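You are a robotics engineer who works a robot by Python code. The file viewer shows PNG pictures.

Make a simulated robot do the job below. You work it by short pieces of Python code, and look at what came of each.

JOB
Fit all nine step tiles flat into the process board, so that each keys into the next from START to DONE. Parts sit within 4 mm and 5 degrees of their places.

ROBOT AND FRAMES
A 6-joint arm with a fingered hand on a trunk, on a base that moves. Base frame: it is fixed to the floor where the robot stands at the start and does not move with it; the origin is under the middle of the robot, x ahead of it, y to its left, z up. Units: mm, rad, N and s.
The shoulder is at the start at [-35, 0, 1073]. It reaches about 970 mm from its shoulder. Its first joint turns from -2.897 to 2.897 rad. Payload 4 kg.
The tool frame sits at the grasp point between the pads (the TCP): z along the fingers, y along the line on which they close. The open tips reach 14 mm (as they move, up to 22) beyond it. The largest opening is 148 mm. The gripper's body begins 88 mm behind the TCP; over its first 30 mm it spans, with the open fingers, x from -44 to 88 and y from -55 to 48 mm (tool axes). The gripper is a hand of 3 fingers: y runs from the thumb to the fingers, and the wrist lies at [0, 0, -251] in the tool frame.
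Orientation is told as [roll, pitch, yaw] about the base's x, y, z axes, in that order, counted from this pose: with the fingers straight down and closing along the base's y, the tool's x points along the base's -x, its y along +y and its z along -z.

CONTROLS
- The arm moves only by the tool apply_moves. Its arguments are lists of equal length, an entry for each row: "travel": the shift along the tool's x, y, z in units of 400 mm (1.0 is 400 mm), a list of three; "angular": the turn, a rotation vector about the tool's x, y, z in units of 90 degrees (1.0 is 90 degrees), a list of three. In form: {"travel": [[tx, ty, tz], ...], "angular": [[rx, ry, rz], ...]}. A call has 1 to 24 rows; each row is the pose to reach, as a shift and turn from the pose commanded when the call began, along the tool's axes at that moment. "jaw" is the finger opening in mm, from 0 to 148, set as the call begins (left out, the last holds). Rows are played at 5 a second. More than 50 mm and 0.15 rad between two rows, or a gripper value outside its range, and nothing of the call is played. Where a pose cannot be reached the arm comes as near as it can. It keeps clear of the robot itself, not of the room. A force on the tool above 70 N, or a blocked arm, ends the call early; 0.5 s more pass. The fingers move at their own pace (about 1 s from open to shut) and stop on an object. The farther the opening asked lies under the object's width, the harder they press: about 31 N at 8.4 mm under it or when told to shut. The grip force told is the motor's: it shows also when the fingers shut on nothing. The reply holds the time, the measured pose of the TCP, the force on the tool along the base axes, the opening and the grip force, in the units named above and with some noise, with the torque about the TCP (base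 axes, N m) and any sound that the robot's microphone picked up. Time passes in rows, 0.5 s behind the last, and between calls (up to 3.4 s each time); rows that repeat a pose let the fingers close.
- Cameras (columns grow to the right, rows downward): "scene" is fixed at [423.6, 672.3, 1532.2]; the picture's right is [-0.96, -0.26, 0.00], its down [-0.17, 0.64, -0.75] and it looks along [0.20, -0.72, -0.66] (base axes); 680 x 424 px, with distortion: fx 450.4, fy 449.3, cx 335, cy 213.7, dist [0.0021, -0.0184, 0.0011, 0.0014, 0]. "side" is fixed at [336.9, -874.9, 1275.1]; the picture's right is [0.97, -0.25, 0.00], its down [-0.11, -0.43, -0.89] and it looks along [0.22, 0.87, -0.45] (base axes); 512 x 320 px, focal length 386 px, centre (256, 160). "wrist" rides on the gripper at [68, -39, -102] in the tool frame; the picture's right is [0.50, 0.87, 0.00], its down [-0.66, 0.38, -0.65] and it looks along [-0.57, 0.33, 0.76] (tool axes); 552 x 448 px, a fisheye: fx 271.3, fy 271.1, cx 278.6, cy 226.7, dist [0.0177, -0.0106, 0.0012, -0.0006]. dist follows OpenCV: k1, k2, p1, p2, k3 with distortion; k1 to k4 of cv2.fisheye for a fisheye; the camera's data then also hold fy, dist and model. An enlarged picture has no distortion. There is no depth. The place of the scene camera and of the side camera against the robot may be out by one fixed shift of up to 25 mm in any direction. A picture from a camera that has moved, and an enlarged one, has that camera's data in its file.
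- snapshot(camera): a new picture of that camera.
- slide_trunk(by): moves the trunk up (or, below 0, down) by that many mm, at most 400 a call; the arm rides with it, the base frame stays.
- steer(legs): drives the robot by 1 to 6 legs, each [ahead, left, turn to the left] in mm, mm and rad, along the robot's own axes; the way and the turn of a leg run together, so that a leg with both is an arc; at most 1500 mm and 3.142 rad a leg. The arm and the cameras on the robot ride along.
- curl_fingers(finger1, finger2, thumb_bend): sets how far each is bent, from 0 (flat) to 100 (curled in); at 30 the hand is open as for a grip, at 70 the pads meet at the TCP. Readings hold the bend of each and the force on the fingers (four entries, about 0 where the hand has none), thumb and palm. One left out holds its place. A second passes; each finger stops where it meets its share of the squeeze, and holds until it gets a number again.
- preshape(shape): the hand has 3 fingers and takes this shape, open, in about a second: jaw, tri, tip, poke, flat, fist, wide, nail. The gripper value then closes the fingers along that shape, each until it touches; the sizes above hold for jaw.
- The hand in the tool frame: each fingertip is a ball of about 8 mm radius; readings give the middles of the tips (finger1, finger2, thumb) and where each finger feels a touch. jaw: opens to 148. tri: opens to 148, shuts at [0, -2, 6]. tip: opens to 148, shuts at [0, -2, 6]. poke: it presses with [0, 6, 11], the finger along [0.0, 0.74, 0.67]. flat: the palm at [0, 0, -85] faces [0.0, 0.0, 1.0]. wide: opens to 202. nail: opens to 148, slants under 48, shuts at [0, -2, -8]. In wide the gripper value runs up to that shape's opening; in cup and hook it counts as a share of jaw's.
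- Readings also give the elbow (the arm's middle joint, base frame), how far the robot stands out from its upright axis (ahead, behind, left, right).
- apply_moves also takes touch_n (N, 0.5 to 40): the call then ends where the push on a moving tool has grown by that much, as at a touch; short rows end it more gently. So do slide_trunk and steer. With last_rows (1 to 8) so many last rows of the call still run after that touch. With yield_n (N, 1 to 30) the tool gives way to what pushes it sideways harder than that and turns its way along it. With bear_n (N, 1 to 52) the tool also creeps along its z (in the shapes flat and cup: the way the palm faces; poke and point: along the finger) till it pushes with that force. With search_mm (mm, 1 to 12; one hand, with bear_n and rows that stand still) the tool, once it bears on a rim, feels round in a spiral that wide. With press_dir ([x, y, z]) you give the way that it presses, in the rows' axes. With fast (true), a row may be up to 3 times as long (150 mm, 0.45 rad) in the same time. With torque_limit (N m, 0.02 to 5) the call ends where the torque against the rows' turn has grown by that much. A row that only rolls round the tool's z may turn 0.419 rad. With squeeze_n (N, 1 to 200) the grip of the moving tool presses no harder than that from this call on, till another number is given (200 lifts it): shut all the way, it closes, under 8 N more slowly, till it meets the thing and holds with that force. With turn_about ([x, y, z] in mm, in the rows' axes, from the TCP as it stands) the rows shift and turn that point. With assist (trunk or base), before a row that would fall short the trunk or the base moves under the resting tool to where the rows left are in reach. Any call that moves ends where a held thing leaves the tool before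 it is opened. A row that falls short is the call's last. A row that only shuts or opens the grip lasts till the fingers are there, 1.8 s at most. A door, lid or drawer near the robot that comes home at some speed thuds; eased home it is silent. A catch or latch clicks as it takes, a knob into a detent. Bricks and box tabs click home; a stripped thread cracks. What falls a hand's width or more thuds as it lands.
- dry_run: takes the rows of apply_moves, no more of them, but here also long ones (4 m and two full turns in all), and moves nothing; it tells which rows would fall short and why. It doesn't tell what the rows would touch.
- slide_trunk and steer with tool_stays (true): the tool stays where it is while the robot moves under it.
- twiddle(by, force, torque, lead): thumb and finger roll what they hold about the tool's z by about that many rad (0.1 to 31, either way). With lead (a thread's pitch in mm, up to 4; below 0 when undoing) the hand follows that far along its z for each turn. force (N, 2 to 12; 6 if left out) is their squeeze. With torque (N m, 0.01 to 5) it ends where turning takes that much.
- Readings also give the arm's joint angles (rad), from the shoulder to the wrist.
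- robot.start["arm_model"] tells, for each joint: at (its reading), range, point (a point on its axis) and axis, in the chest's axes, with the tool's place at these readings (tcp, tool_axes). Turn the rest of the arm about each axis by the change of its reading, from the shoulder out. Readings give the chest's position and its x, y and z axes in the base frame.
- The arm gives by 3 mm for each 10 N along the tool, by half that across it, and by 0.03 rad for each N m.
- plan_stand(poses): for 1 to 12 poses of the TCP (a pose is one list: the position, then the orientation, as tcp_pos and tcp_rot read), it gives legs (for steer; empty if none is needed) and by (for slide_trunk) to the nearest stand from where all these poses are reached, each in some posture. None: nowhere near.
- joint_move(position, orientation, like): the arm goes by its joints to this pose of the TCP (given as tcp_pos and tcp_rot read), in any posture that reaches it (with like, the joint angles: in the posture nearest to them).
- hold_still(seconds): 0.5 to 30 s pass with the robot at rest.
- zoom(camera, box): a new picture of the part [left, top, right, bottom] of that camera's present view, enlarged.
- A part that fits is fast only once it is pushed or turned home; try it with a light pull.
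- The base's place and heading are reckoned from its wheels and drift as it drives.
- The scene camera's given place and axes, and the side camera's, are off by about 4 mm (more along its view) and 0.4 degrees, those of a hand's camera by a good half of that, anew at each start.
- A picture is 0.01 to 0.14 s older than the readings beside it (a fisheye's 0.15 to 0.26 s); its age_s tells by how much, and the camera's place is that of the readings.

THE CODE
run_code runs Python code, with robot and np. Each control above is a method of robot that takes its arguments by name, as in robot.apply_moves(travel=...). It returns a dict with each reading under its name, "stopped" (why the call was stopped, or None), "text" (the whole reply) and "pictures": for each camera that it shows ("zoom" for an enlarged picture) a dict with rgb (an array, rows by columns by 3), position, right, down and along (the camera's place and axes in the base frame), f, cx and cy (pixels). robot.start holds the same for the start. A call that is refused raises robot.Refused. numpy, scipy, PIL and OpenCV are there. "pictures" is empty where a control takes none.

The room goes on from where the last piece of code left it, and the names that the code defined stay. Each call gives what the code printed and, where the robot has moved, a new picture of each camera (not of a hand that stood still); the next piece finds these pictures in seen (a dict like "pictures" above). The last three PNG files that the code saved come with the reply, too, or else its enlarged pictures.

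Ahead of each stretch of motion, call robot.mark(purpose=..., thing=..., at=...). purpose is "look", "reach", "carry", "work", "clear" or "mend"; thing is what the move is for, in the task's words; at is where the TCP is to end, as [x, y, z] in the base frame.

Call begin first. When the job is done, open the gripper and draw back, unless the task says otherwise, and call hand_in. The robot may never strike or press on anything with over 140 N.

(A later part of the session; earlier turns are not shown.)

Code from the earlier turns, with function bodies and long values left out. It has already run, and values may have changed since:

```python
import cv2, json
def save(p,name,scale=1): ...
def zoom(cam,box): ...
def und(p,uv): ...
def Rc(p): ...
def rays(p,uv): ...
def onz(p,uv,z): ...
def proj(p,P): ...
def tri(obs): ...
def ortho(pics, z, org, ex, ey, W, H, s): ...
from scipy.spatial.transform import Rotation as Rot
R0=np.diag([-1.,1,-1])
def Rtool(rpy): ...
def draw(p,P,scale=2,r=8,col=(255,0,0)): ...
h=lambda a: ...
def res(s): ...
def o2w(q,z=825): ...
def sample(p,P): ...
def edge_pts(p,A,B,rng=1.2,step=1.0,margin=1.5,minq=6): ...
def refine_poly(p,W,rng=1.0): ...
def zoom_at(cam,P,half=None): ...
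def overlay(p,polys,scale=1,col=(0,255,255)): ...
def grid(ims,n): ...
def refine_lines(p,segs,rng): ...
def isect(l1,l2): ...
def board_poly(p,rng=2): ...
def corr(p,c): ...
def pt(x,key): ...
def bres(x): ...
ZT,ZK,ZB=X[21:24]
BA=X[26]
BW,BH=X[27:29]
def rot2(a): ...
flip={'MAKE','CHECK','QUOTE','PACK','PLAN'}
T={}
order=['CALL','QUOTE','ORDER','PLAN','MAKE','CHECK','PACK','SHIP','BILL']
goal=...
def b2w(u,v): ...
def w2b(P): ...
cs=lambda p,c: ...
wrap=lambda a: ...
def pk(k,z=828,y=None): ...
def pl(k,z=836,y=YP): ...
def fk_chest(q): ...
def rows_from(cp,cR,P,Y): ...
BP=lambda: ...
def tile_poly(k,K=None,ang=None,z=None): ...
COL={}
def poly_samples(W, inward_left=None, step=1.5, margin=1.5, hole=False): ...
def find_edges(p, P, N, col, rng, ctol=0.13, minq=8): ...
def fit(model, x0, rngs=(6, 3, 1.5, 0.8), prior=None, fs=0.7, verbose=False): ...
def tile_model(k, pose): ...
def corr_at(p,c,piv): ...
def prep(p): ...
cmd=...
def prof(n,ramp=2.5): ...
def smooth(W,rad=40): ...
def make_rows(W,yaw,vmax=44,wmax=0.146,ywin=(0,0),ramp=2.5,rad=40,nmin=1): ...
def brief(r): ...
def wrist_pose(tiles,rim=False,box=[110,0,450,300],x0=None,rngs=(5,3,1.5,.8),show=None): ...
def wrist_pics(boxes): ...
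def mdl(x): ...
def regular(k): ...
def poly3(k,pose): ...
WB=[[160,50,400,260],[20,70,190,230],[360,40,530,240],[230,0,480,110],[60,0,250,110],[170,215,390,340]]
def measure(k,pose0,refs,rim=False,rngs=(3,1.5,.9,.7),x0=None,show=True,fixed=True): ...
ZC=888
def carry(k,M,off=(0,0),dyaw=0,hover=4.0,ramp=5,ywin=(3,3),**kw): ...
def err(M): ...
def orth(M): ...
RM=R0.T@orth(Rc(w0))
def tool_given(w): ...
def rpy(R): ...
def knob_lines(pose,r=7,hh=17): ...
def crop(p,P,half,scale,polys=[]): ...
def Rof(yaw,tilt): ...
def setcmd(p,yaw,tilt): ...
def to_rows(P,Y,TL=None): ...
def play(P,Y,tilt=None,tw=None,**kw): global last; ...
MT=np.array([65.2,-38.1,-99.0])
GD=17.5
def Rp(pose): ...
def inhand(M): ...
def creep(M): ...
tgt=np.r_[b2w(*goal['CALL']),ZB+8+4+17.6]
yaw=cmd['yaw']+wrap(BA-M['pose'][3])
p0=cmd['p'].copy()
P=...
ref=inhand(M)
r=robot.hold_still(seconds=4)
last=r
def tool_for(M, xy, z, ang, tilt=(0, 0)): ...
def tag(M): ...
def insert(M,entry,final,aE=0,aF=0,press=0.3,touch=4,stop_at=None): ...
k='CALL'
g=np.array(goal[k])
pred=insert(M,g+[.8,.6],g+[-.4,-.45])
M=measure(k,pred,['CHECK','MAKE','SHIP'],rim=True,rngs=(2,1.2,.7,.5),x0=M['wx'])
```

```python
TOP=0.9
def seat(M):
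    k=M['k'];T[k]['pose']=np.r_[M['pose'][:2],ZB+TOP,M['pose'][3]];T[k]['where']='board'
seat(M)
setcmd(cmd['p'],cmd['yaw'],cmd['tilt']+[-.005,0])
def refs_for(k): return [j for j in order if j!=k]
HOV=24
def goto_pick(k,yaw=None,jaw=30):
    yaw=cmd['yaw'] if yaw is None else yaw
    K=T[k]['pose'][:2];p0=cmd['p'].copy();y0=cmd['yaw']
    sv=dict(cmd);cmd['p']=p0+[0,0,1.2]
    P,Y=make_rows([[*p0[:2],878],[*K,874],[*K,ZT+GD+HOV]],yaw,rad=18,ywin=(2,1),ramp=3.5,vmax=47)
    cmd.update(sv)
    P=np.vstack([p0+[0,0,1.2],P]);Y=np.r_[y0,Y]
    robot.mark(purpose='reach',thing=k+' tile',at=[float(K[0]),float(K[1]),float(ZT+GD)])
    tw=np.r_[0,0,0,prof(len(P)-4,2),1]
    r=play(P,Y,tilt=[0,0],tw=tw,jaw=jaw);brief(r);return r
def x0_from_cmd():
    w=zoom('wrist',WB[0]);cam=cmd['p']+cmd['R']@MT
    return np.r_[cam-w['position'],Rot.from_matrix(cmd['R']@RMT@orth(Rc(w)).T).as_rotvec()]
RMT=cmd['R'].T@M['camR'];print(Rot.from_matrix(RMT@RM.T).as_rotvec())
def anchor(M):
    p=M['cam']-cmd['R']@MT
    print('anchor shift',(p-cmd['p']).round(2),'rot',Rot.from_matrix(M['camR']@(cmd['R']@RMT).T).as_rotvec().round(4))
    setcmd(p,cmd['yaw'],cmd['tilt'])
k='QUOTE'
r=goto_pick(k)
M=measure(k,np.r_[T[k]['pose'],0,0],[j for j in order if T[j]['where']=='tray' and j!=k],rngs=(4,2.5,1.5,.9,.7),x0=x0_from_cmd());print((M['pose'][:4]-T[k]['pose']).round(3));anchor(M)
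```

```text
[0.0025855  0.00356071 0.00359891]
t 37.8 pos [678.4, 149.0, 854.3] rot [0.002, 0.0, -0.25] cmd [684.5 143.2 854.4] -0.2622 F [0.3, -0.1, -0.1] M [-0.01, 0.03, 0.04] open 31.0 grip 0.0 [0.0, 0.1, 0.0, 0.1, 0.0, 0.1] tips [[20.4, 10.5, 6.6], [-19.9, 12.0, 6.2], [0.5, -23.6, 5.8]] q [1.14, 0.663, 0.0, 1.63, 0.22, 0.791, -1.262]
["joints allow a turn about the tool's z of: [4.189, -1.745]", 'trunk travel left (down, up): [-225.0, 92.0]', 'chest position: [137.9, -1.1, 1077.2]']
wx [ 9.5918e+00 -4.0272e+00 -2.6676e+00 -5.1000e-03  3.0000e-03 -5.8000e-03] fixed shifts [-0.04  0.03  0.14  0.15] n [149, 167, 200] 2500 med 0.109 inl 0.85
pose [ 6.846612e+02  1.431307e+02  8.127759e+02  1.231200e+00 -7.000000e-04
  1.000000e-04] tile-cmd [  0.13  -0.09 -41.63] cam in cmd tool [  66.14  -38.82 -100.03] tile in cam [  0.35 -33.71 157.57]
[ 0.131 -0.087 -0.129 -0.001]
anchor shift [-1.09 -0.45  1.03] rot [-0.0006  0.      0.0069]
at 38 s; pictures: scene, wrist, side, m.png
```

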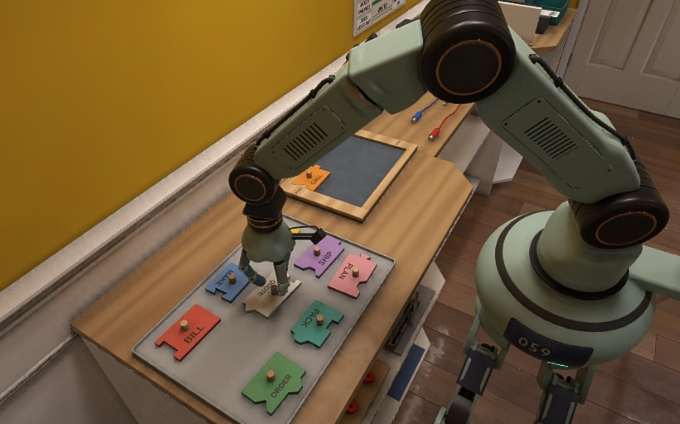

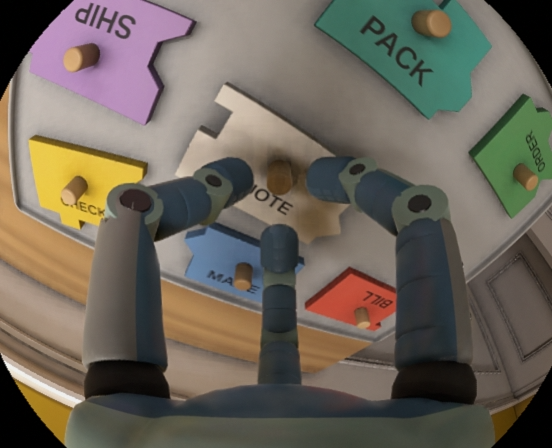

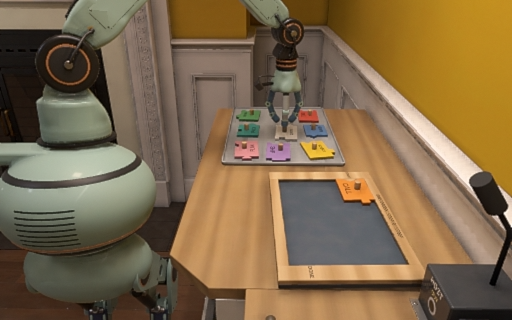

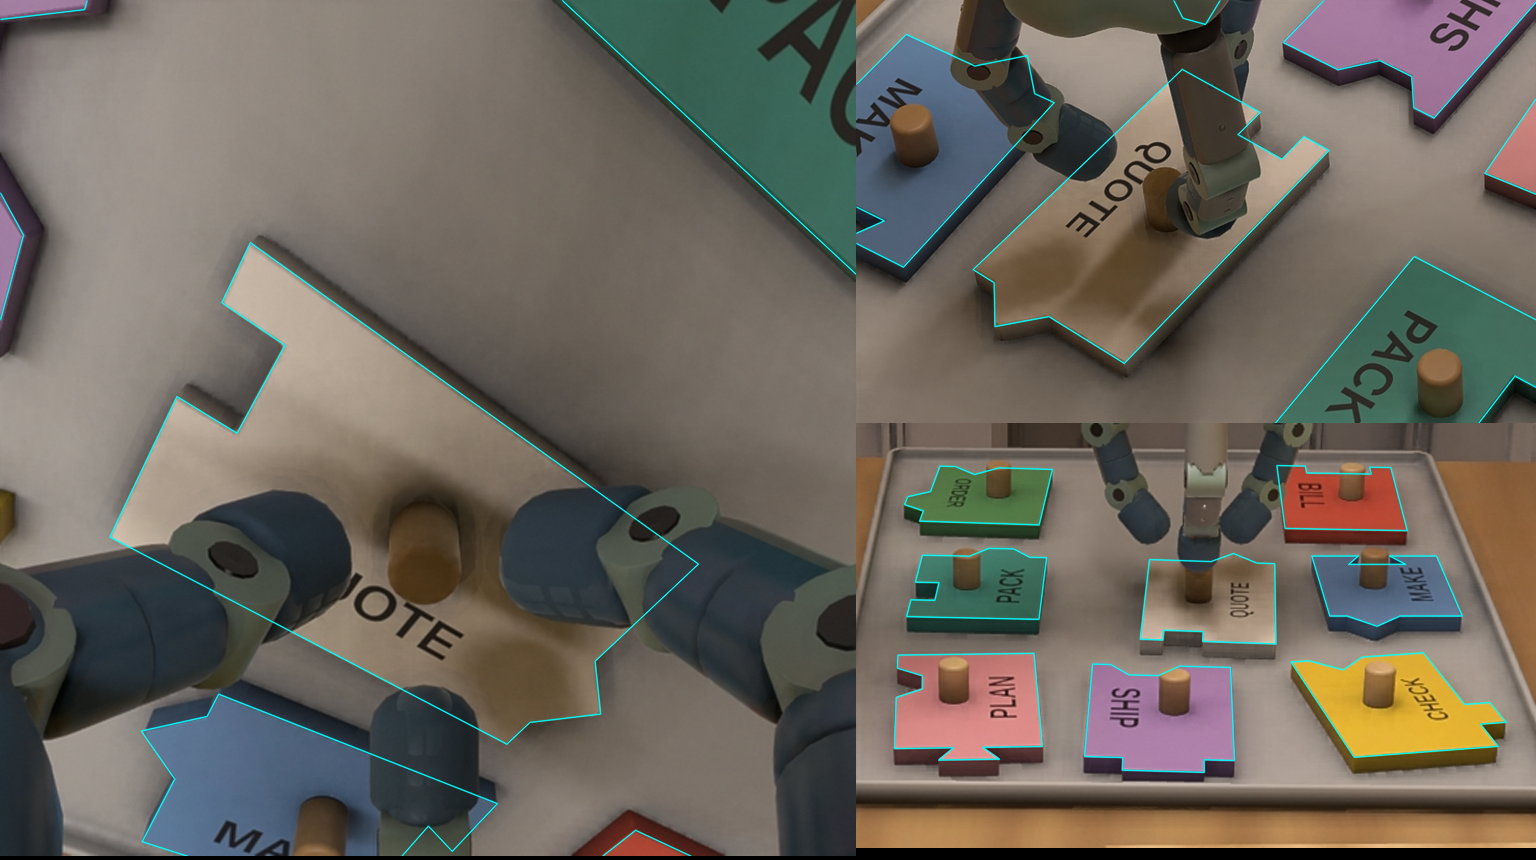

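```python
MT=np.array([66.0,-38.7,-99.0]);anchor(M)
def grasp(k,M,sq=7):
    G=np.r_[M['pose'][:2],M['pose'][2]+GD];p0=cmd['p'].copy()
    fz=np.array([.13,.33,.53,.73,.88,.97,1]);fx=np.array([.5,1,1,1,1,1,1])
    P=np.c_[p0[:2]+fx[:,None]*(G-p0)[:2],p0[2]+fz*(G[2]-p0[2])]
    r=play(P,[cmd['yaw']]*len(P),touch_n=4);brief(r)
    if r['stopped'] is not None: return None
    r=play([cmd['p']],[cmd['yaw']],jaw=0,squeeze_n=sq);brief(r)
    return r
def tray_refs(k): return [j for j in order if T[j]['where']=='tray' and j!=k]
r=grasp(k,M)
M=measure(k,M['pose'],tray_refs(k),rngs=(2.5,1.5,.9,.7),x0=x0_from_cmd());print((M['pose'][:4]-T[k]['pose']).round(3))
```

```text
anchor shift [0.93 0.37 0.  ] rot [-0.0006  0.      0.0069]
t 39.4 pos [680.2, 149.7, 829.2] rot [0.002, 0.0, -0.252] cmd [684.7 143.1 830.3] -0.2622 F [-1.0, 0.1, -0.3] M [-0.01, -0.02, 0.0] open 31.0 grip 0.1 [0.0, 0.0, 0.1, 0.1, 0.1, 0.0] tips [[20.4, 10.5, 6.6], [-19.9, 12.0, 6.2], [0.5, -23.6, 5.8]] q [1.133, 0.707, 0.0, 1.63, 0.23, 0.745, -1.271]
["joints allow a turn about the tool's z of: [4.189, -1.745]", 'trunk travel left (down, up): [-225.0, 92.0]', 'chest position: [137.9, -1.2, 1077.2]']
t 40.7 pos [680.1, 149.7, 829.3] rot [0.002, 0.0, -0.252] cmd [684.7 143.1 830.3] -0.2622 F [-0.1, -0.5, -0.6] M [-0.01, 0.0, 0.03] open 9.2 grip 4.3 [3.6, 4.0, 0.0, 0.1, 3.7, 0.1] tips [[9.4, 5.8, 6.1], [-13.3, 7.8, 6.1], [-0.8, -12.2, 6.3]] q [1.133, 0.707, 0.0, 1.632, 0.23, 0.745, -1.271]
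['mean force: [0.05, 0.11, 0.31]', 'touch: [[5.0, 4.7, 6.1], [-8.1, 5.4, 6.2], [-0.8, -5.5, 5.1]]', "joints allow a turn about the tool's z of: [4.189, -1.745]", 'trunk travel left (down, up): [-225.0, 92.0]', 'chest position: [137.9, -1.1, 1077.2]']
wx [ 9.8992e+00 -3.5158e+00 -1.8458e+00 -3.1000e-03  3.0000e-03 -6.4000e-03] fixed shifts [-0.04  0.08  0.12  0.13] n [128, 152, 155] 2461 med 0.116 inl 0.83
pose [6.848946e+02 1.437197e+02 8.127597e+02 1.233800e+00 1.900000e-03
 9.000000e-04] tile-cmd [  0.23   0.59 -17.52] cam in cmd tool [ 66.06 -38.8  -99.88] tile in cam [  0.76 -18.09 139.22]
[ 0.365  0.502 -0.145  0.001]
at 41 s; pictures: scene, wrist, side, m.png
```

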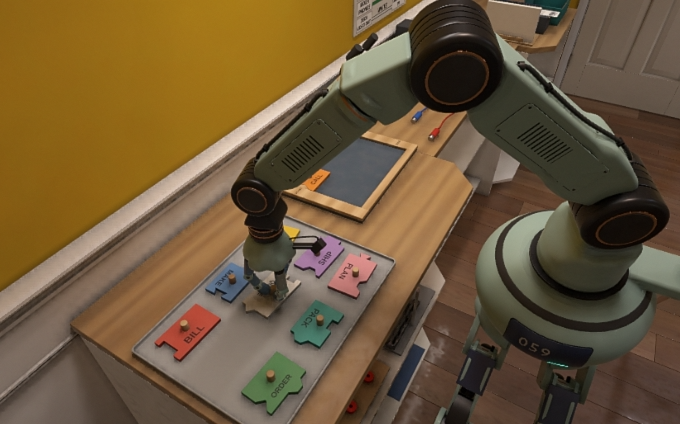

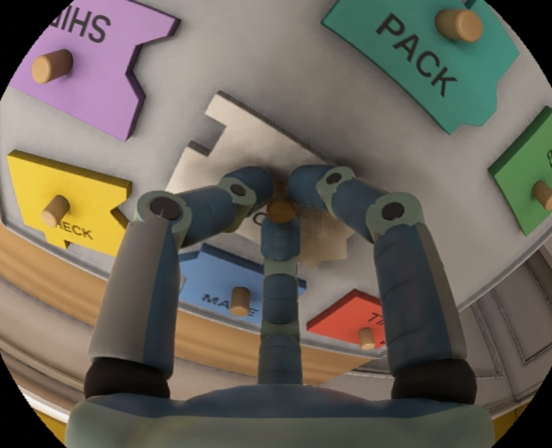

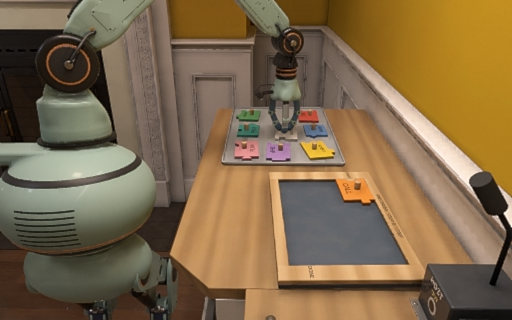

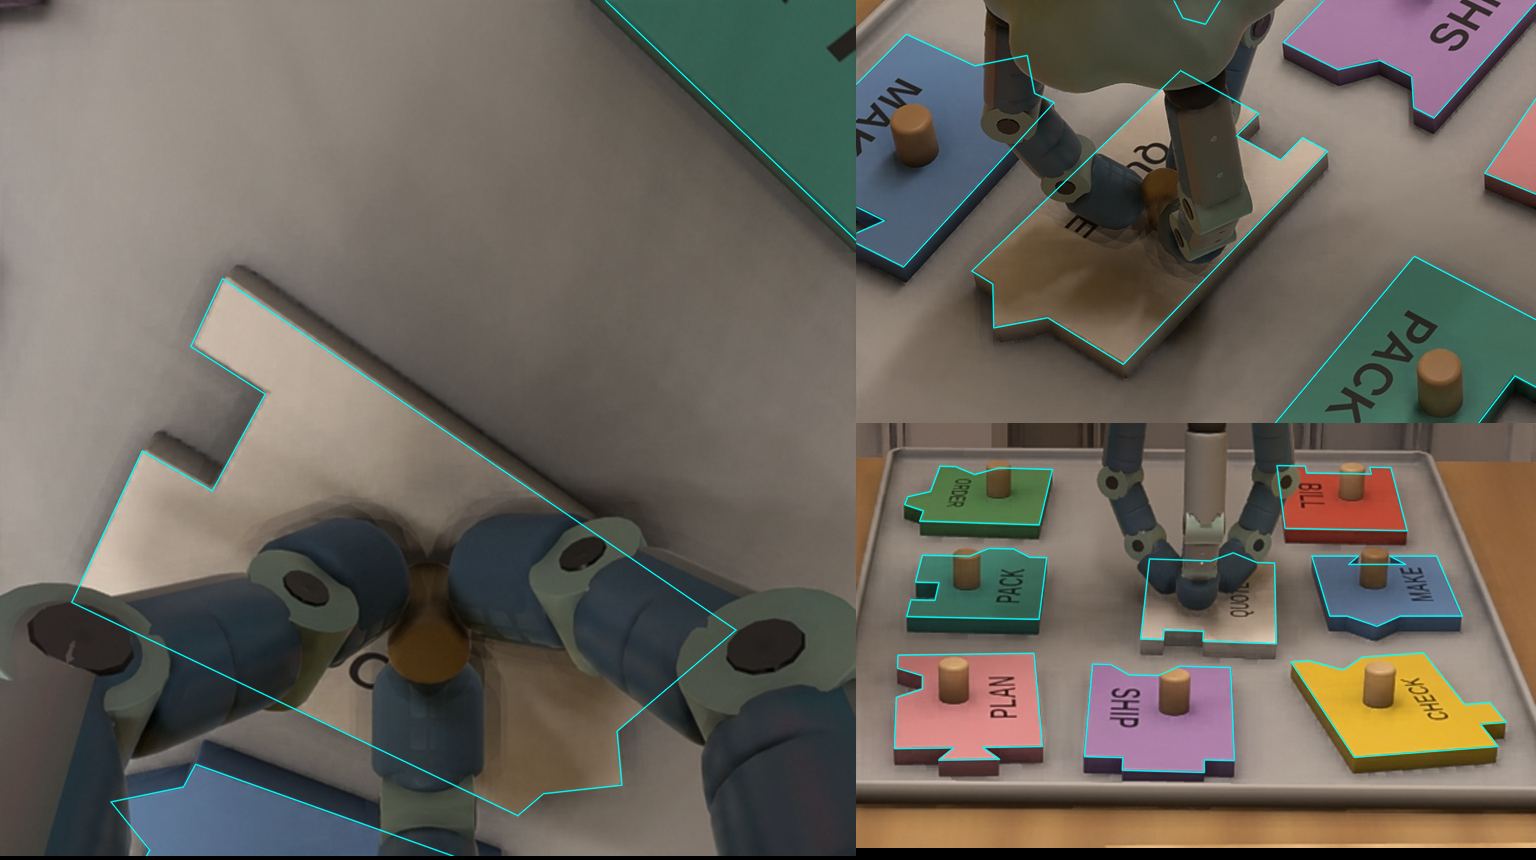

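```python
def carry(k,M,uv,hover=4.5,ramp=5,ywin=(3,3),sgn=None,wmax=0.22):
    pose=M['pose'];d=wrap(BA-pose[3])
    if k in flip:
        d%=2*np.pi
        if cmd['yaw']>-1.8: d-=2*np.pi
    rel=rot2(d)@(pose[:2]-cmd['p'][:2])
    xy=b2w(*uv)-rel
    z=ZB+8+hover+(cmd['p'][2]-pose[2])
    P,Y=make_rows([[*cmd['p'][:2],ZC],[*xy,ZC],[*xy,z]],cmd['yaw']+d,rad=24,ywin=ywin,ramp=ramp,wmax=wmax)
    pred=np.r_[b2w(*uv),ZB+8+hover,BA,rot2(d)@pose[4:6]]
    dr=robot.dry_run(**dict(zip(('travel','angular'),to_rows(P,Y))))['text'].split('\n')[0];print(len(P),'rows',round(d,3),dr)
    if 'every row' not in dr: return None
    robot.mark(purpose='carry',thing=k+' tile',at=[*map(float,b2w(*uv)),839.])
    try: r=play(P,Y)
    except robot.Refused as e:
        print('refused',e);return None
    brief(r);return pred
def board_refs(): return [j for j in order if T[j]['where']=='board']
ref=inhand(M)
pred=carry(k,M,np.array(goal[k])+[-.4,-.2])
if pred is not None and last['stopped'] is None:
    M=measure(k,pred,board_refs(),rim=True,rngs=(4,2.5,1.5,.9,.7),x0=x0_from_cmd());err(M);creep(M)
```

```text
22 rows -3.043 every row is in reach
refused row 5 steps farther than a row can; nothing moved
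at 41 s; pictures: scene, wrist, side
```

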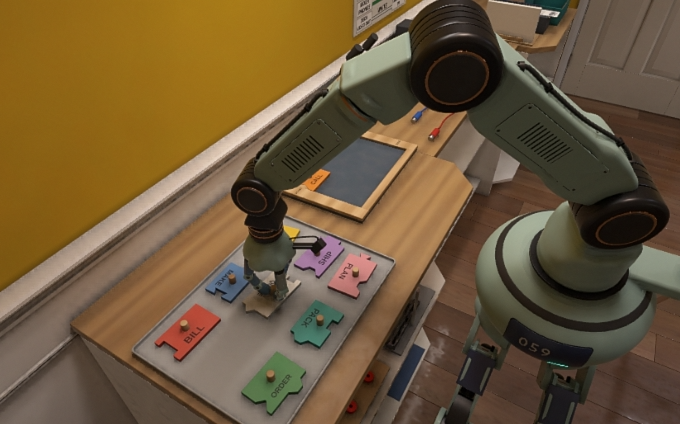

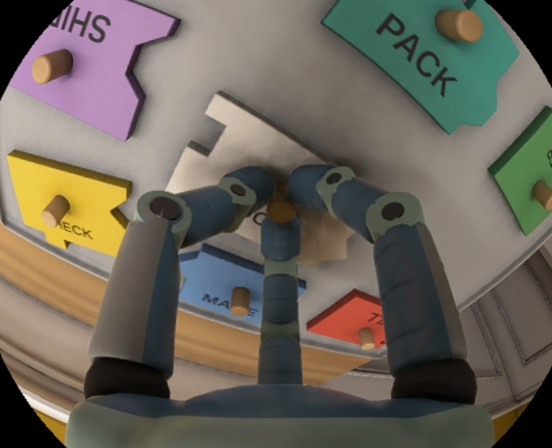

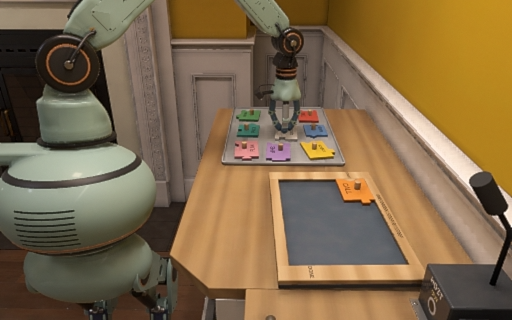

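```python
def carry(k,M,uv,hover=4.5):
    pose=M['pose'];d=wrap(BA-pose[3])
    if k in flip:
        d%=2*np.pi
        if cmd['yaw']>-1.8: d-=2*np.pi
    rel=rot2(d)@(pose[:2]-cmd['p'][:2])
    xy=b2w(*uv)-rel
    z=ZB+8+hover+(cmd['p'][2]-pose[2])
    W=[[*cmd['p'][:2],ZC],[*xy,ZC],[*xy,z]]
    if k in flip:
        P,Y=make_rows(W,cmd['yaw'],rad=24,ramp=4.5,nmin=24)
        w=np.r_[0,0,.55,np.ones(20),.55];Y=cmd['yaw']+d*np.cumsum(w)/w.sum()
    else: P,Y=make_rows(W,cmd['yaw']+d,rad=24,ywin=(3,3),ramp=5)
    pred=np.r_[b2w(*uv),ZB+8+hover,BA,rot2(d)@pose[4:6]]
    dr=robot.dry_run(**dict(zip(('travel','angular'),to_rows(P,Y))))['text'].split('\n')[0];print(len(P),'rows',round(d,3),dr)
    if 'every row' not in dr: return None
    robot.mark(purpose='carry',thing=k+' tile',at=[*map(float,b2w(*uv)),839.])
    try: r=play(P,Y)
    except robot.Refused as e:
        print('refused',e);return None
    brief(r);return pred
pred=carry(k,M,np.array(goal[k])+[-.4,-.2])
if pred is not None and last['stopped'] is None:
    M=measure(k,pred,board_refs(),rim=True,rngs=(4,2.5,1.5,.9,.7),x0=x0_from_cmd());err(M);creep(M)
```

```text
24 rows -3.043 every row is in reach
t 46.0 pos [705.3, -317.7, 847.3] rot [-0.007, -0.004, 2.988] cmd [ 707.3 -324.1  850.8] -3.3056 F [0.5, -0.3, -0.1] M [0.01, 0.01, 0.0] open 10.0 grip 6.9 [4.7, 6.2, 0.1, 0.1, 5.7, 0.0] tips [[11.7, 6.7, 6.5], [-12.0, 7.7, 6.1], [-0.7, -10.8, 6.0]] q [1.902, 1.086, 0.0, 1.045, 0.185, 1.08, 1.075]
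['touch: [[5.7, 4.6, 7.3], [-7.4, 5.1, 6.1], [-0.9, -4.7, 7.0]]', "joints allow a turn about the tool's z of: [1.92, -4.014]", 'trunk travel left (down, up): [-225.0, 92.0]', 'chest position: [138.0, -1.3, 1077.2]']
wx [-1.7225e+00 -7.4486e+00 -2.6281e+00  5.4000e-03  8.0000e-04  4.6000e-03] fixed shifts [ 0.09  0.01 -0.3  -0.59] n [119, 182, 165] 752 med 0.087 inl 0.89
pose [ 7.037840e+02 -3.255692e+02  8.320861e+02 -1.774900e+00 -2.300000e-03
 -2.560000e-02] tile-cmd [ -3.52  -1.42 -18.72] cam in cmd tool [ 63.1  -37.5  -97.36] tile in cam [  1.31 -17.76 138.27]
ERR u,v [1.18 2.86] yaw deg 1.98 top above rim 11.29 tilt [-0.002 -0.026]
in-hand shift (tool) [ 0.6   0.29 -0.93] turn [-0.006  0.035 -0.023]
at 46 s; pictures: scene, wrist, side, m.png
```

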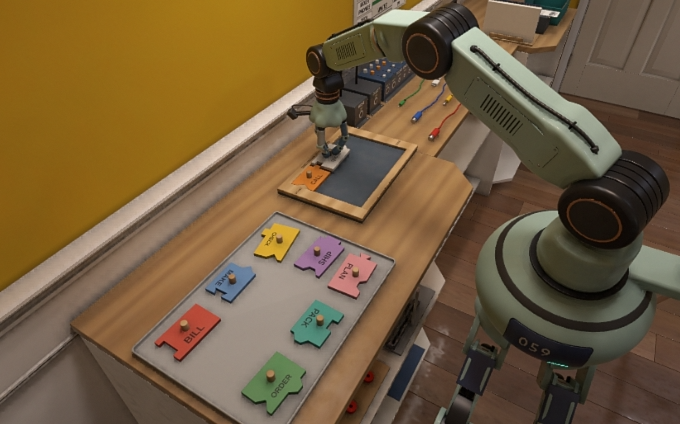

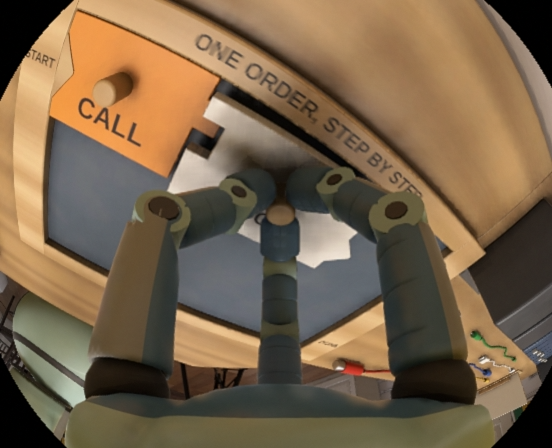

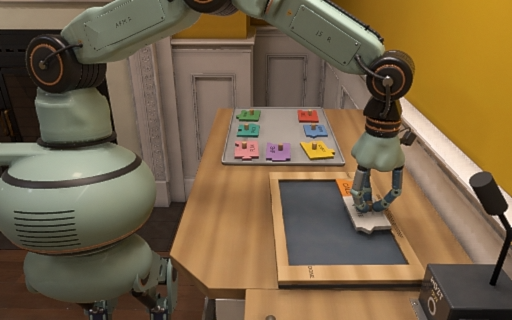

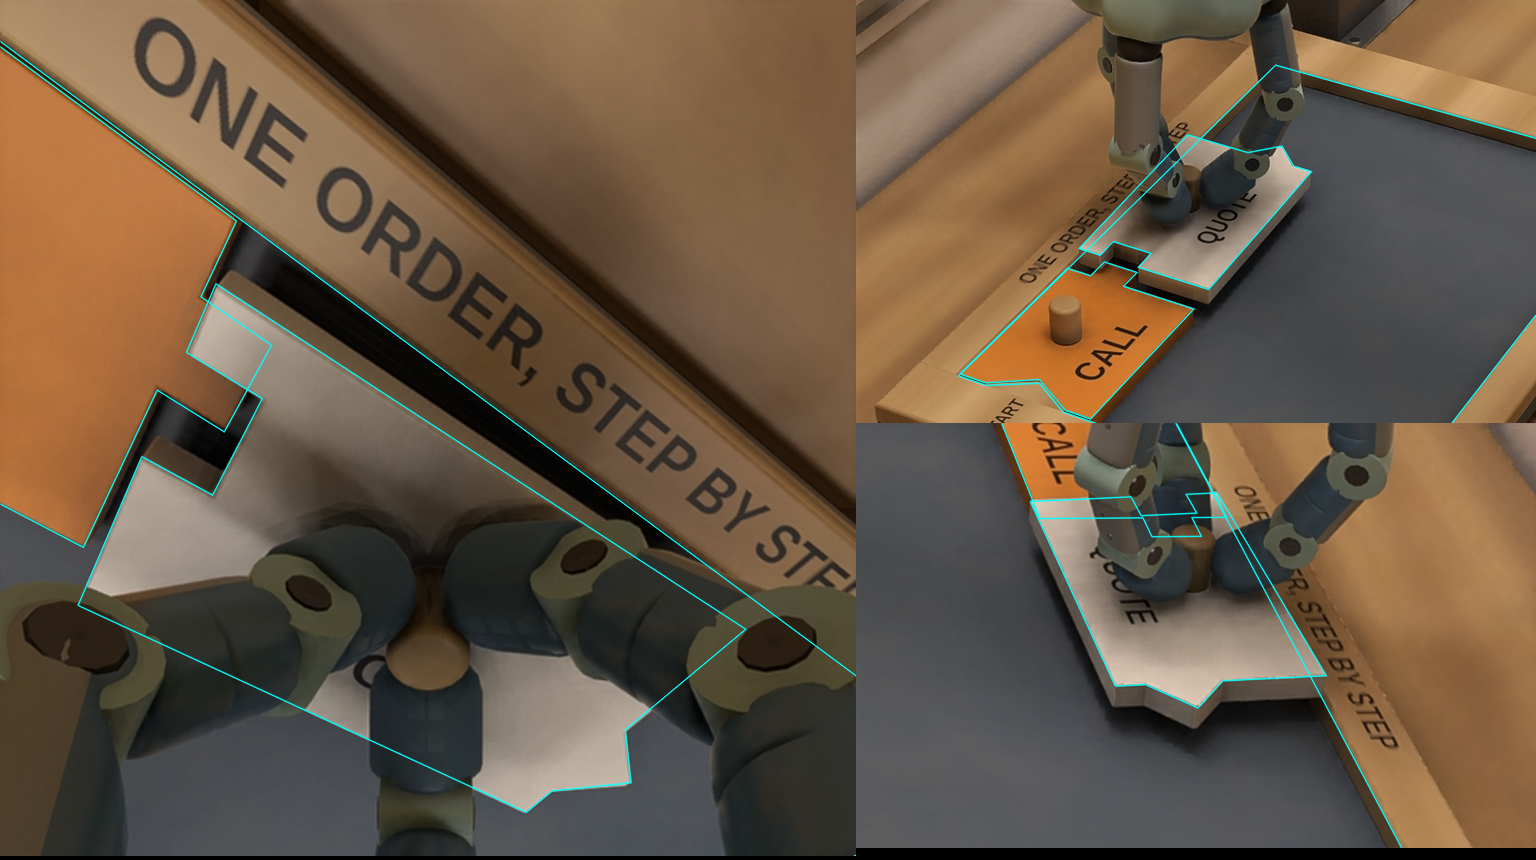

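```python
def bpoly(k,u,v,a):
    q=T[k]['loc']@rot2(a).T;return np.c_[u+q[:,0],v-q[:,1]]
def bpose(j): p=T[j]['pose'];return (*w2b(p[:2]),wrap(p[3]-BA))
RIMB=np.array([(0,0),(BW,0),(BW,BH),(0,BH),(0,51.5),(11.8,32.9),(0,14.3)])
def sdist(pts,poly):
    c=poly.astype(np.float32).reshape(-1,1,2)
    return np.array([cv2.pointPolygonTest(c,(float(x),float(y)),True) for x,y in pts])
def clear(k,u,v,a):
    Pq=bpoly(k,u,v,a);d={'rim':min(sdist(Pq,RIMB).min(),-sdist(RIMB[5:6],Pq).max())}
    for j in board_refs():
        if j==k: continue
        Q=bpoly(j,*bpose(j));x=min(-sdist(Pq,Q).max(),-sdist(Q,Pq).max())
        if x<6: d[j]=x
    return d
def best_entry(k,rng=1.6):
    g=np.array(goal[k]);best=None
    for a in (0,-.004,.004,-.008,.008):
      for du in np.arange(-rng,rng+.01,.1):
        for dv in np.arange(-rng,rng+.01,.1):
            c=min(clear(k,g[0]+du,g[1]+dv,a).values());s=min(c,1.5)-.05*np.hypot(du,dv)-abs(a)*12
            if best is None or s>best[0]: best=(s,du,dv,a,c)
    print('entry',np.round(best[1:],3),{j:round(x,2) for j,x in clear(k,g[0]+best[1],g[1]+best[2],best[3]).items()})
    return g+best[1:3],best[3]
def refit(M,js=None):
    for j in js or board_refs():
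        if j==M['k']: continue
        p0=T[j]['pose'];pics=M['W']+M['F']
        x,info=fit(lambda x:[(p,*tile_model(j,np.r_[x[0],x[1],p0[2],x[2]]),COL[j]) for p in pics],p0[[0,1,3]],(.9,.6),prior=lambda x:(x-p0[[0,1,3]])*[.3,.3,10])
        print('refit',j,(w2b(x[:2])-goal[j]).round(2),round(np.degrees(wrap(x[2]-BA)),2),'was',(w2b(p0[:2])-goal[j]).round(2),round(np.degrees(wrap(p0[3]-BA)),2),sum(info['n']),round(info['inl'],2))
        if sum(info['n'])>120: T[j]['pose']=np.r_[x[0],x[1],p0[2],x[2]]
refit(M)
ent,aE=best_entry(k)
def align(M,uv,a,top=10.2):
    tag(M);p,y,tl=tool_for(M,b2w(*uv),ZB+top,BA+a);p0=cmd['p'].copy();y0=cmd['yaw']
    g=np.array([.35,.8,1]);gz=np.array([.1,.6,1])
    P=np.c_[p0[:2]+g[:,None]*(p-p0)[:2],p0[2]+gz*(p[2]-p0[2])]
    r=play(P,y0+g*(y-y0),tilt=tl,tw=g);brief(r)
    return np.r_[b2w(*uv),ZB+top,BA+a,0,0]
anchor(M)
pred=align(M,ent,aE)
M=measure(k,pred,board_refs(),rim=True,rngs=(2.5,1.5,.9,.6),x0=x0_from_cmd());err(M);creep(M)
print(clear(k,*w2b(M['pose'][:2]),wrap(M['pose'][3]-BA)))
```

```text
refit CALL [-0.75 -0.5 ] 0.25 was [-0.67 -0.58] 0.05 643 0.89
entry [ 0.   -0.3   0.    0.67] {'rim': np.float64(0.67), 'CALL': np.float64(0.76)}
anchor shift [-3.06 -0.71 -1.64] rot [0.0087 0.0108 0.019 ]
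t 46.9 pos [709.8, -317.7, 847.3] rot [-0.002, -0.029, 2.948] cmd [ 708.1 -324.5  848.1] -3.3402 F [0.0, 0.2, -0.4] M [0.0, 0.04, -0.01] open 9.5 grip 6.4 [4.7, 6.3, 0.1, 0.0, 5.8, 0.1] tips [[11.7, 6.7, 6.5], [-12.0, 7.7, 6.1], [-0.7, -10.8, 6.0]] q [1.895, 1.114, 0.0, 0.99, 0.169, 1.126, 1.134]
['touch: [[4.4, 3.7, 5.3], [-7.8, 4.3, 5.9], [-0.7, -5.4, 5.9]]', "joints allow a turn about the tool's z of: [1.745, -4.014]", 'trunk travel left (down, up): [-225.0, 92.0]', 'chest position: [137.9, -1.1, 1077.2]']
wx [-3.2896e+00 -4.9042e+00 -1.5799e+00  6.1000e-03 -3.0000e-03 -2.7000e-03] fixed shifts [ 0.13 -0.04 -0.16 -0.23] n [125, 187, 166] 775 med 0.066 inl 0.91
pose [ 7.071344e+02 -3.253395e+02  8.309885e+02 -1.809100e+00  1.900000e-03
 -2.100000e-03] tile-cmd [ -0.92  -0.81 -17.07] cam in cmd tool [ 68.24 -37.83 -97.56] tile in cam [  1.41 -17.63 138.17]
ERR u,v [ 0.16 -0.34] yaw deg 0.03 top above rim 10.2 tilt [ 0.002 -0.002]
in-hand shift (tool) [ 0.62  0.39 -1.09] turn [-0.003  0.029 -0.039]
{'rim': np.float64(0.6001338362693787), 'CALL': np.float64(0.7889284368981256)}
at 47 s; pictures: scene, wrist, side, m.png
```

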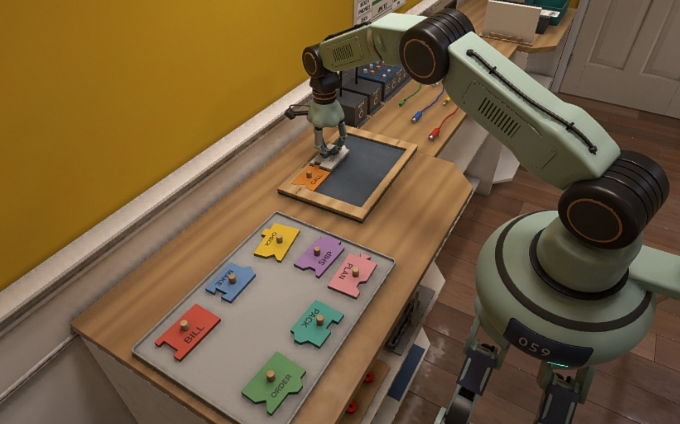

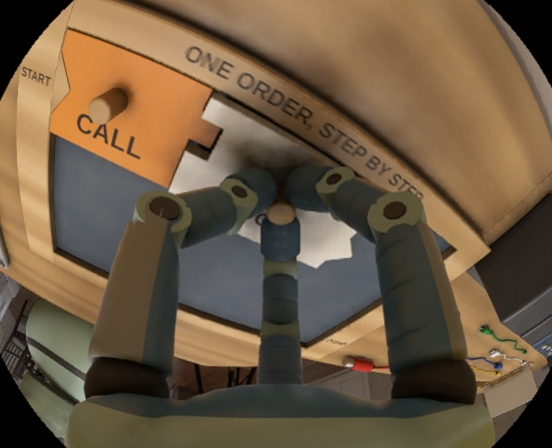

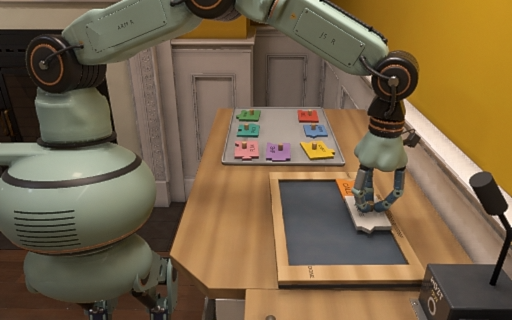

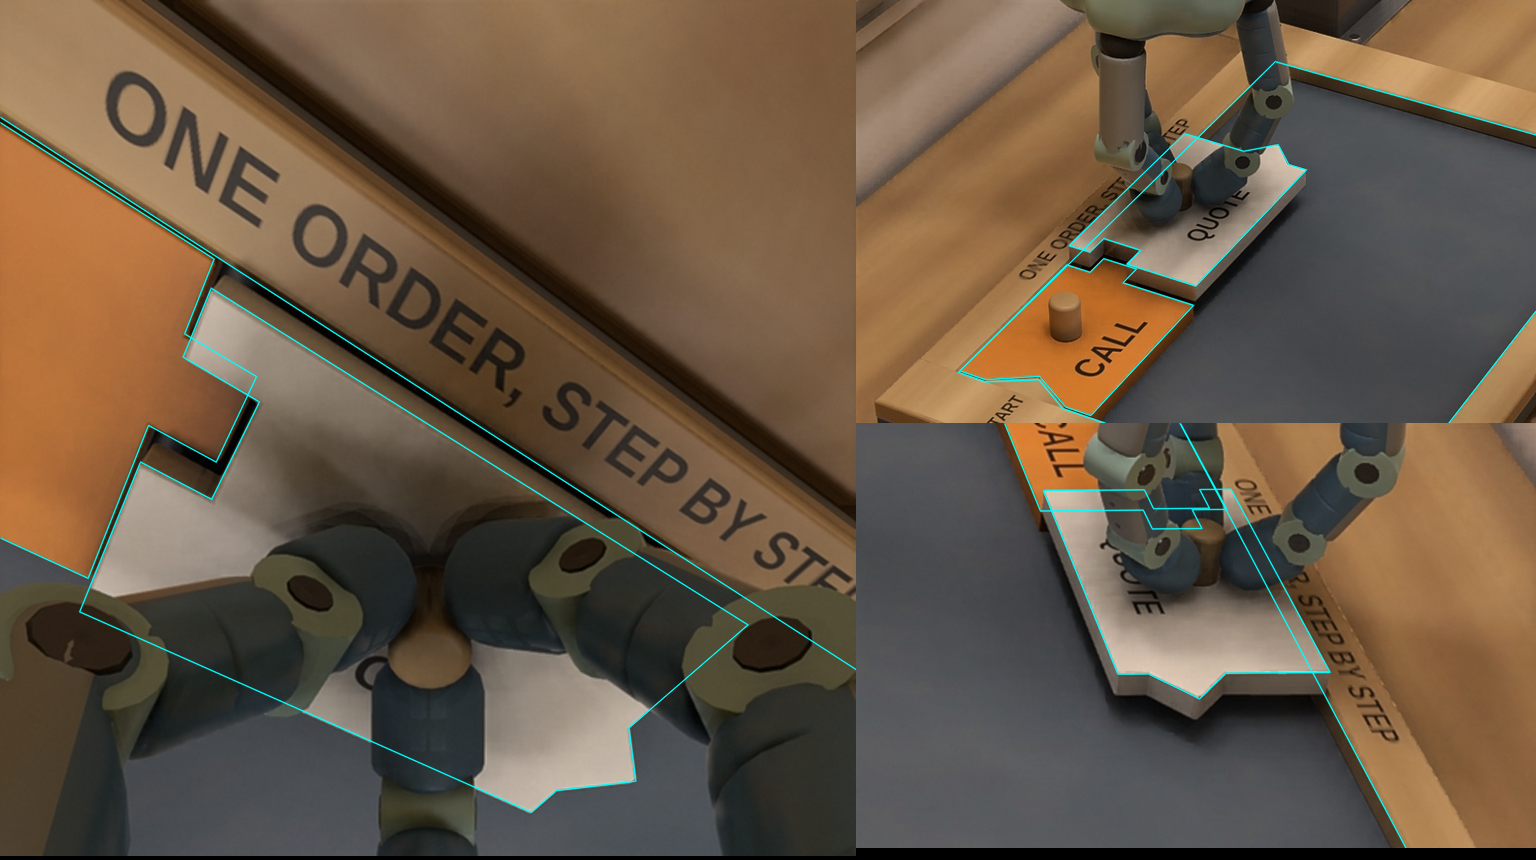

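```python
def insert(M,entry,final,aE=0,aF=0,touch=4.5):
    tag(M);top=M['pose'][2]-ZB;k=M['k']
    far=np.linalg.norm(w2b(M['pose'][:2])-entry)>.5 or abs(wrap(M['pose'][3]-BA-aE))>.008
    hs=[9.4,8.2,6.8,5.2,3.8,2.6,1.7,1.0,.3];fs=[0,0,0,0,.25,.65,1,1,1];gs=[1]*9
    if far:
        t1=max(min(top,11.0),10.4)
        hs=[(top*2+t1)/3 if top>t1 else t1,t1,10.3]+hs;fs=[0,0,0]+fs;gs=[.4,.85,1]+gs
    P=[];Y=[]
    for hh,f,g in zip(hs,fs,gs):
        uv=np.array(entry)*(1-f)+np.array(final)*f
        p,y,tl=tool_for(M,b2w(*uv),ZB+hh,BA+aE*(1-f)+aF*f)
        P.append(np.r_[(cmd['p']*(1-g)+p*g)[:2],p[2]]);Y.append(cmd['yaw']*(1-g)+y*g)
    r=play(np.array(P),np.array(Y),tilt=tl,tw=gs,touch_n=touch);brief(r)
    return np.r_[b2w(*uv),ZB+TOP,BA+aF,0,0]
g=np.array(goal[k])
pred=insert(M,ent,g+[-.9,-.45],aE,0)
M=measure(k,pred,board_refs(),rim=True,rngs=(1.5,.9,.6,.45),x0=x0_from_cmd());err(M)
print(clear(k,*w2b(M['pose'][:2]),wrap(M['pose'][3]-BA)))
```

```text
t 49.0 pos [710.2, -316.4, 836.8] rot [0.0, -0.026, 2.948] cmd [ 708.4 -323.5  838.2] -3.3407 F [0.0, 0.6, 1.8] M [0.0, 0.0, 0.02] open 9.7 grip 6.5 [5.0, 6.7, 0.0, 0.0, 6.0, 0.0] tips [[10.3, 6.4, 4.7], [-13.3, 6.9, 5.8], [-0.7, -10.8, 6.0]] q [1.89, 1.124, 0.0, 0.995, 0.171, 1.108, 1.134]
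['touch: [[5.3, 4.4, 6.2], [-7.9, 5.2, 7.1], [-1.1, -6.1, 6.5]]', "joints allow a turn about the tool's z of: [1.745, -4.014]", 'trunk travel left (down, up): [-225.0, 92.0]', 'chest position: [137.8, -1.1, 1077.2]']
wx [-2.2658e+00 -7.5560e+00 -1.5986e+00  6.1000e-03 -9.0000e-04 -4.9000e-03] fixed shifts [-0.1  -0.06  0.21  0.05] n [121, 187, 161] 796 med 0.072 inl 0.92
pose [ 7.074070e+02 -3.241478e+02  8.215227e+02 -1.808900e+00  1.000000e-03
 -3.600000e-03] tile-cmd [ -1.04  -0.66 -16.64] cam in cmd tool [ 68.46 -38.33 -97.54] tile in cam [  1.45 -17.34 138.12]
ERR u,v [-1.06 -0.33] yaw deg 0.04 top above rim 0.73 tilt [ 0.001 -0.004]
{'rim': np.float64(0.6064452528953552), 'CALL': np.float64(0.5336485894062867)}
at 49 s; pictures: scene, wrist, side, m.png
```

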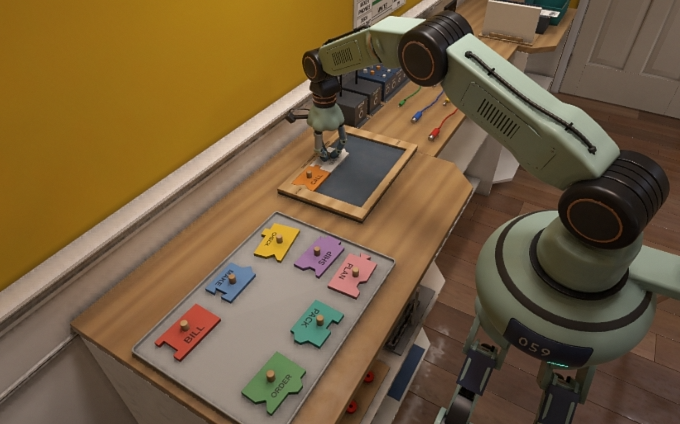

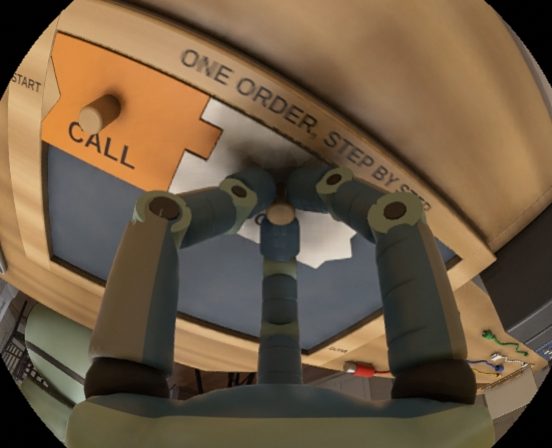

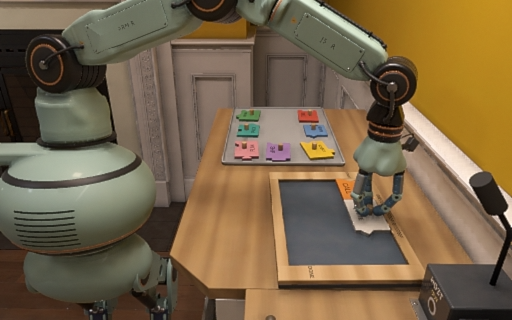

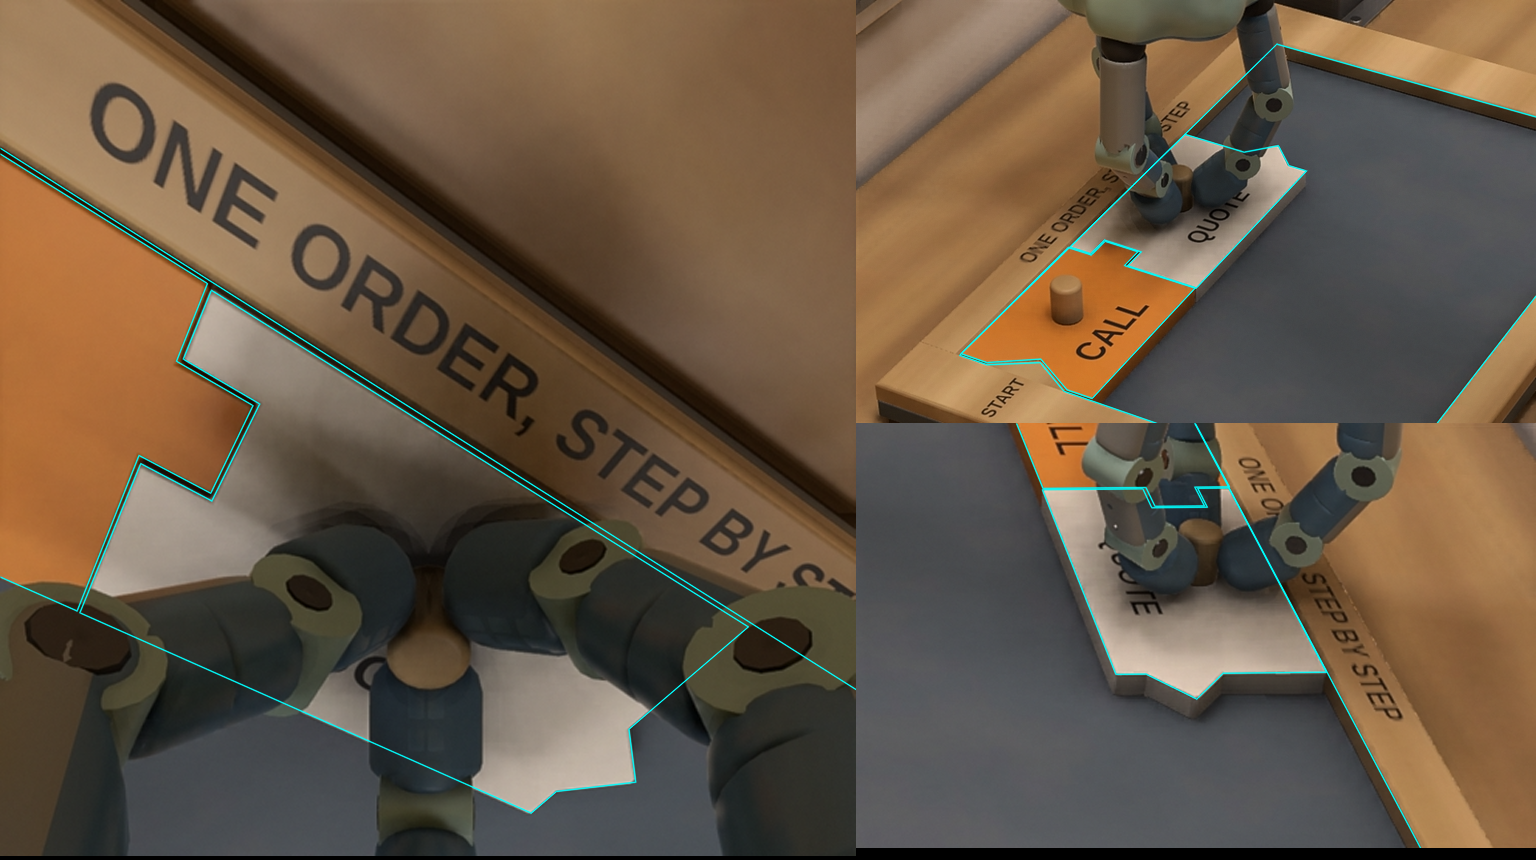

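```python
seat(M)
setcmd(cmd['p'],cmd['yaw'],cmd['tilt']+[.003,.003])
k='ORDER'
r=goto_pick(k)
M=measure(k,np.r_[T[k]['pose'],0,0],tray_refs(k),rngs=(5,3,1.5,.9,.7),x0=x0_from_cmd());print((M['pose'][:4]-T[k]['pose']).round(3));anchor(M)
```

```text
t 53.3 pos [621.6, 322.3, 853.3] rot [-0.006, 0.001, 2.948] cmd [624.5 316.2 854.4] -3.3407 F [0.3, 0.0, 0.1] M [-0.05, -0.07, -0.03] open 30.4 grip 0.1 [0.0, 0.1, 0.0, 0.1, 0.1, 0.0] tips [[19.3, 11.0, 6.0], [-20.1, 11.4, 6.1], [0.5, -22.3, 5.7]] q [0.808, 0.642, 0.0, 1.581, 0.175, 0.806, 2.187]
["joints allow a turn about the tool's z of: [0.698, -5.061]", 'trunk travel left (down, up): [-225.0, 92.0]', 'chest position: [137.9, -1.2, 1077.2]']
wx [ 3.8904e+00 -4.4152e+00  1.1826e+00  1.3000e-03  1.7000e-03 -4.8000e-03] fixed shifts [ 0.25 -0.12  0.12  0.19] n [93, 128, 150] 752 med 0.116 inl 0.83
pose [ 6.244047e+02  3.158627e+02  8.127982e+02 -1.911600e+00  1.700000e-03
 -1.300000e-03] tile-cmd [ -0.09  -0.34 -41.61] cam in cmd tool [  66.55  -39.22 -102.48] tile in cam [  1.68 -35.45 159.68]
[-0.09  -0.339 -0.107 -0.001]
anchor shift [0.64 0.4  3.48] rot [0.0021 0.0049 0.0026]
at 53 s; pictures: scene, wrist, side, m.png
```

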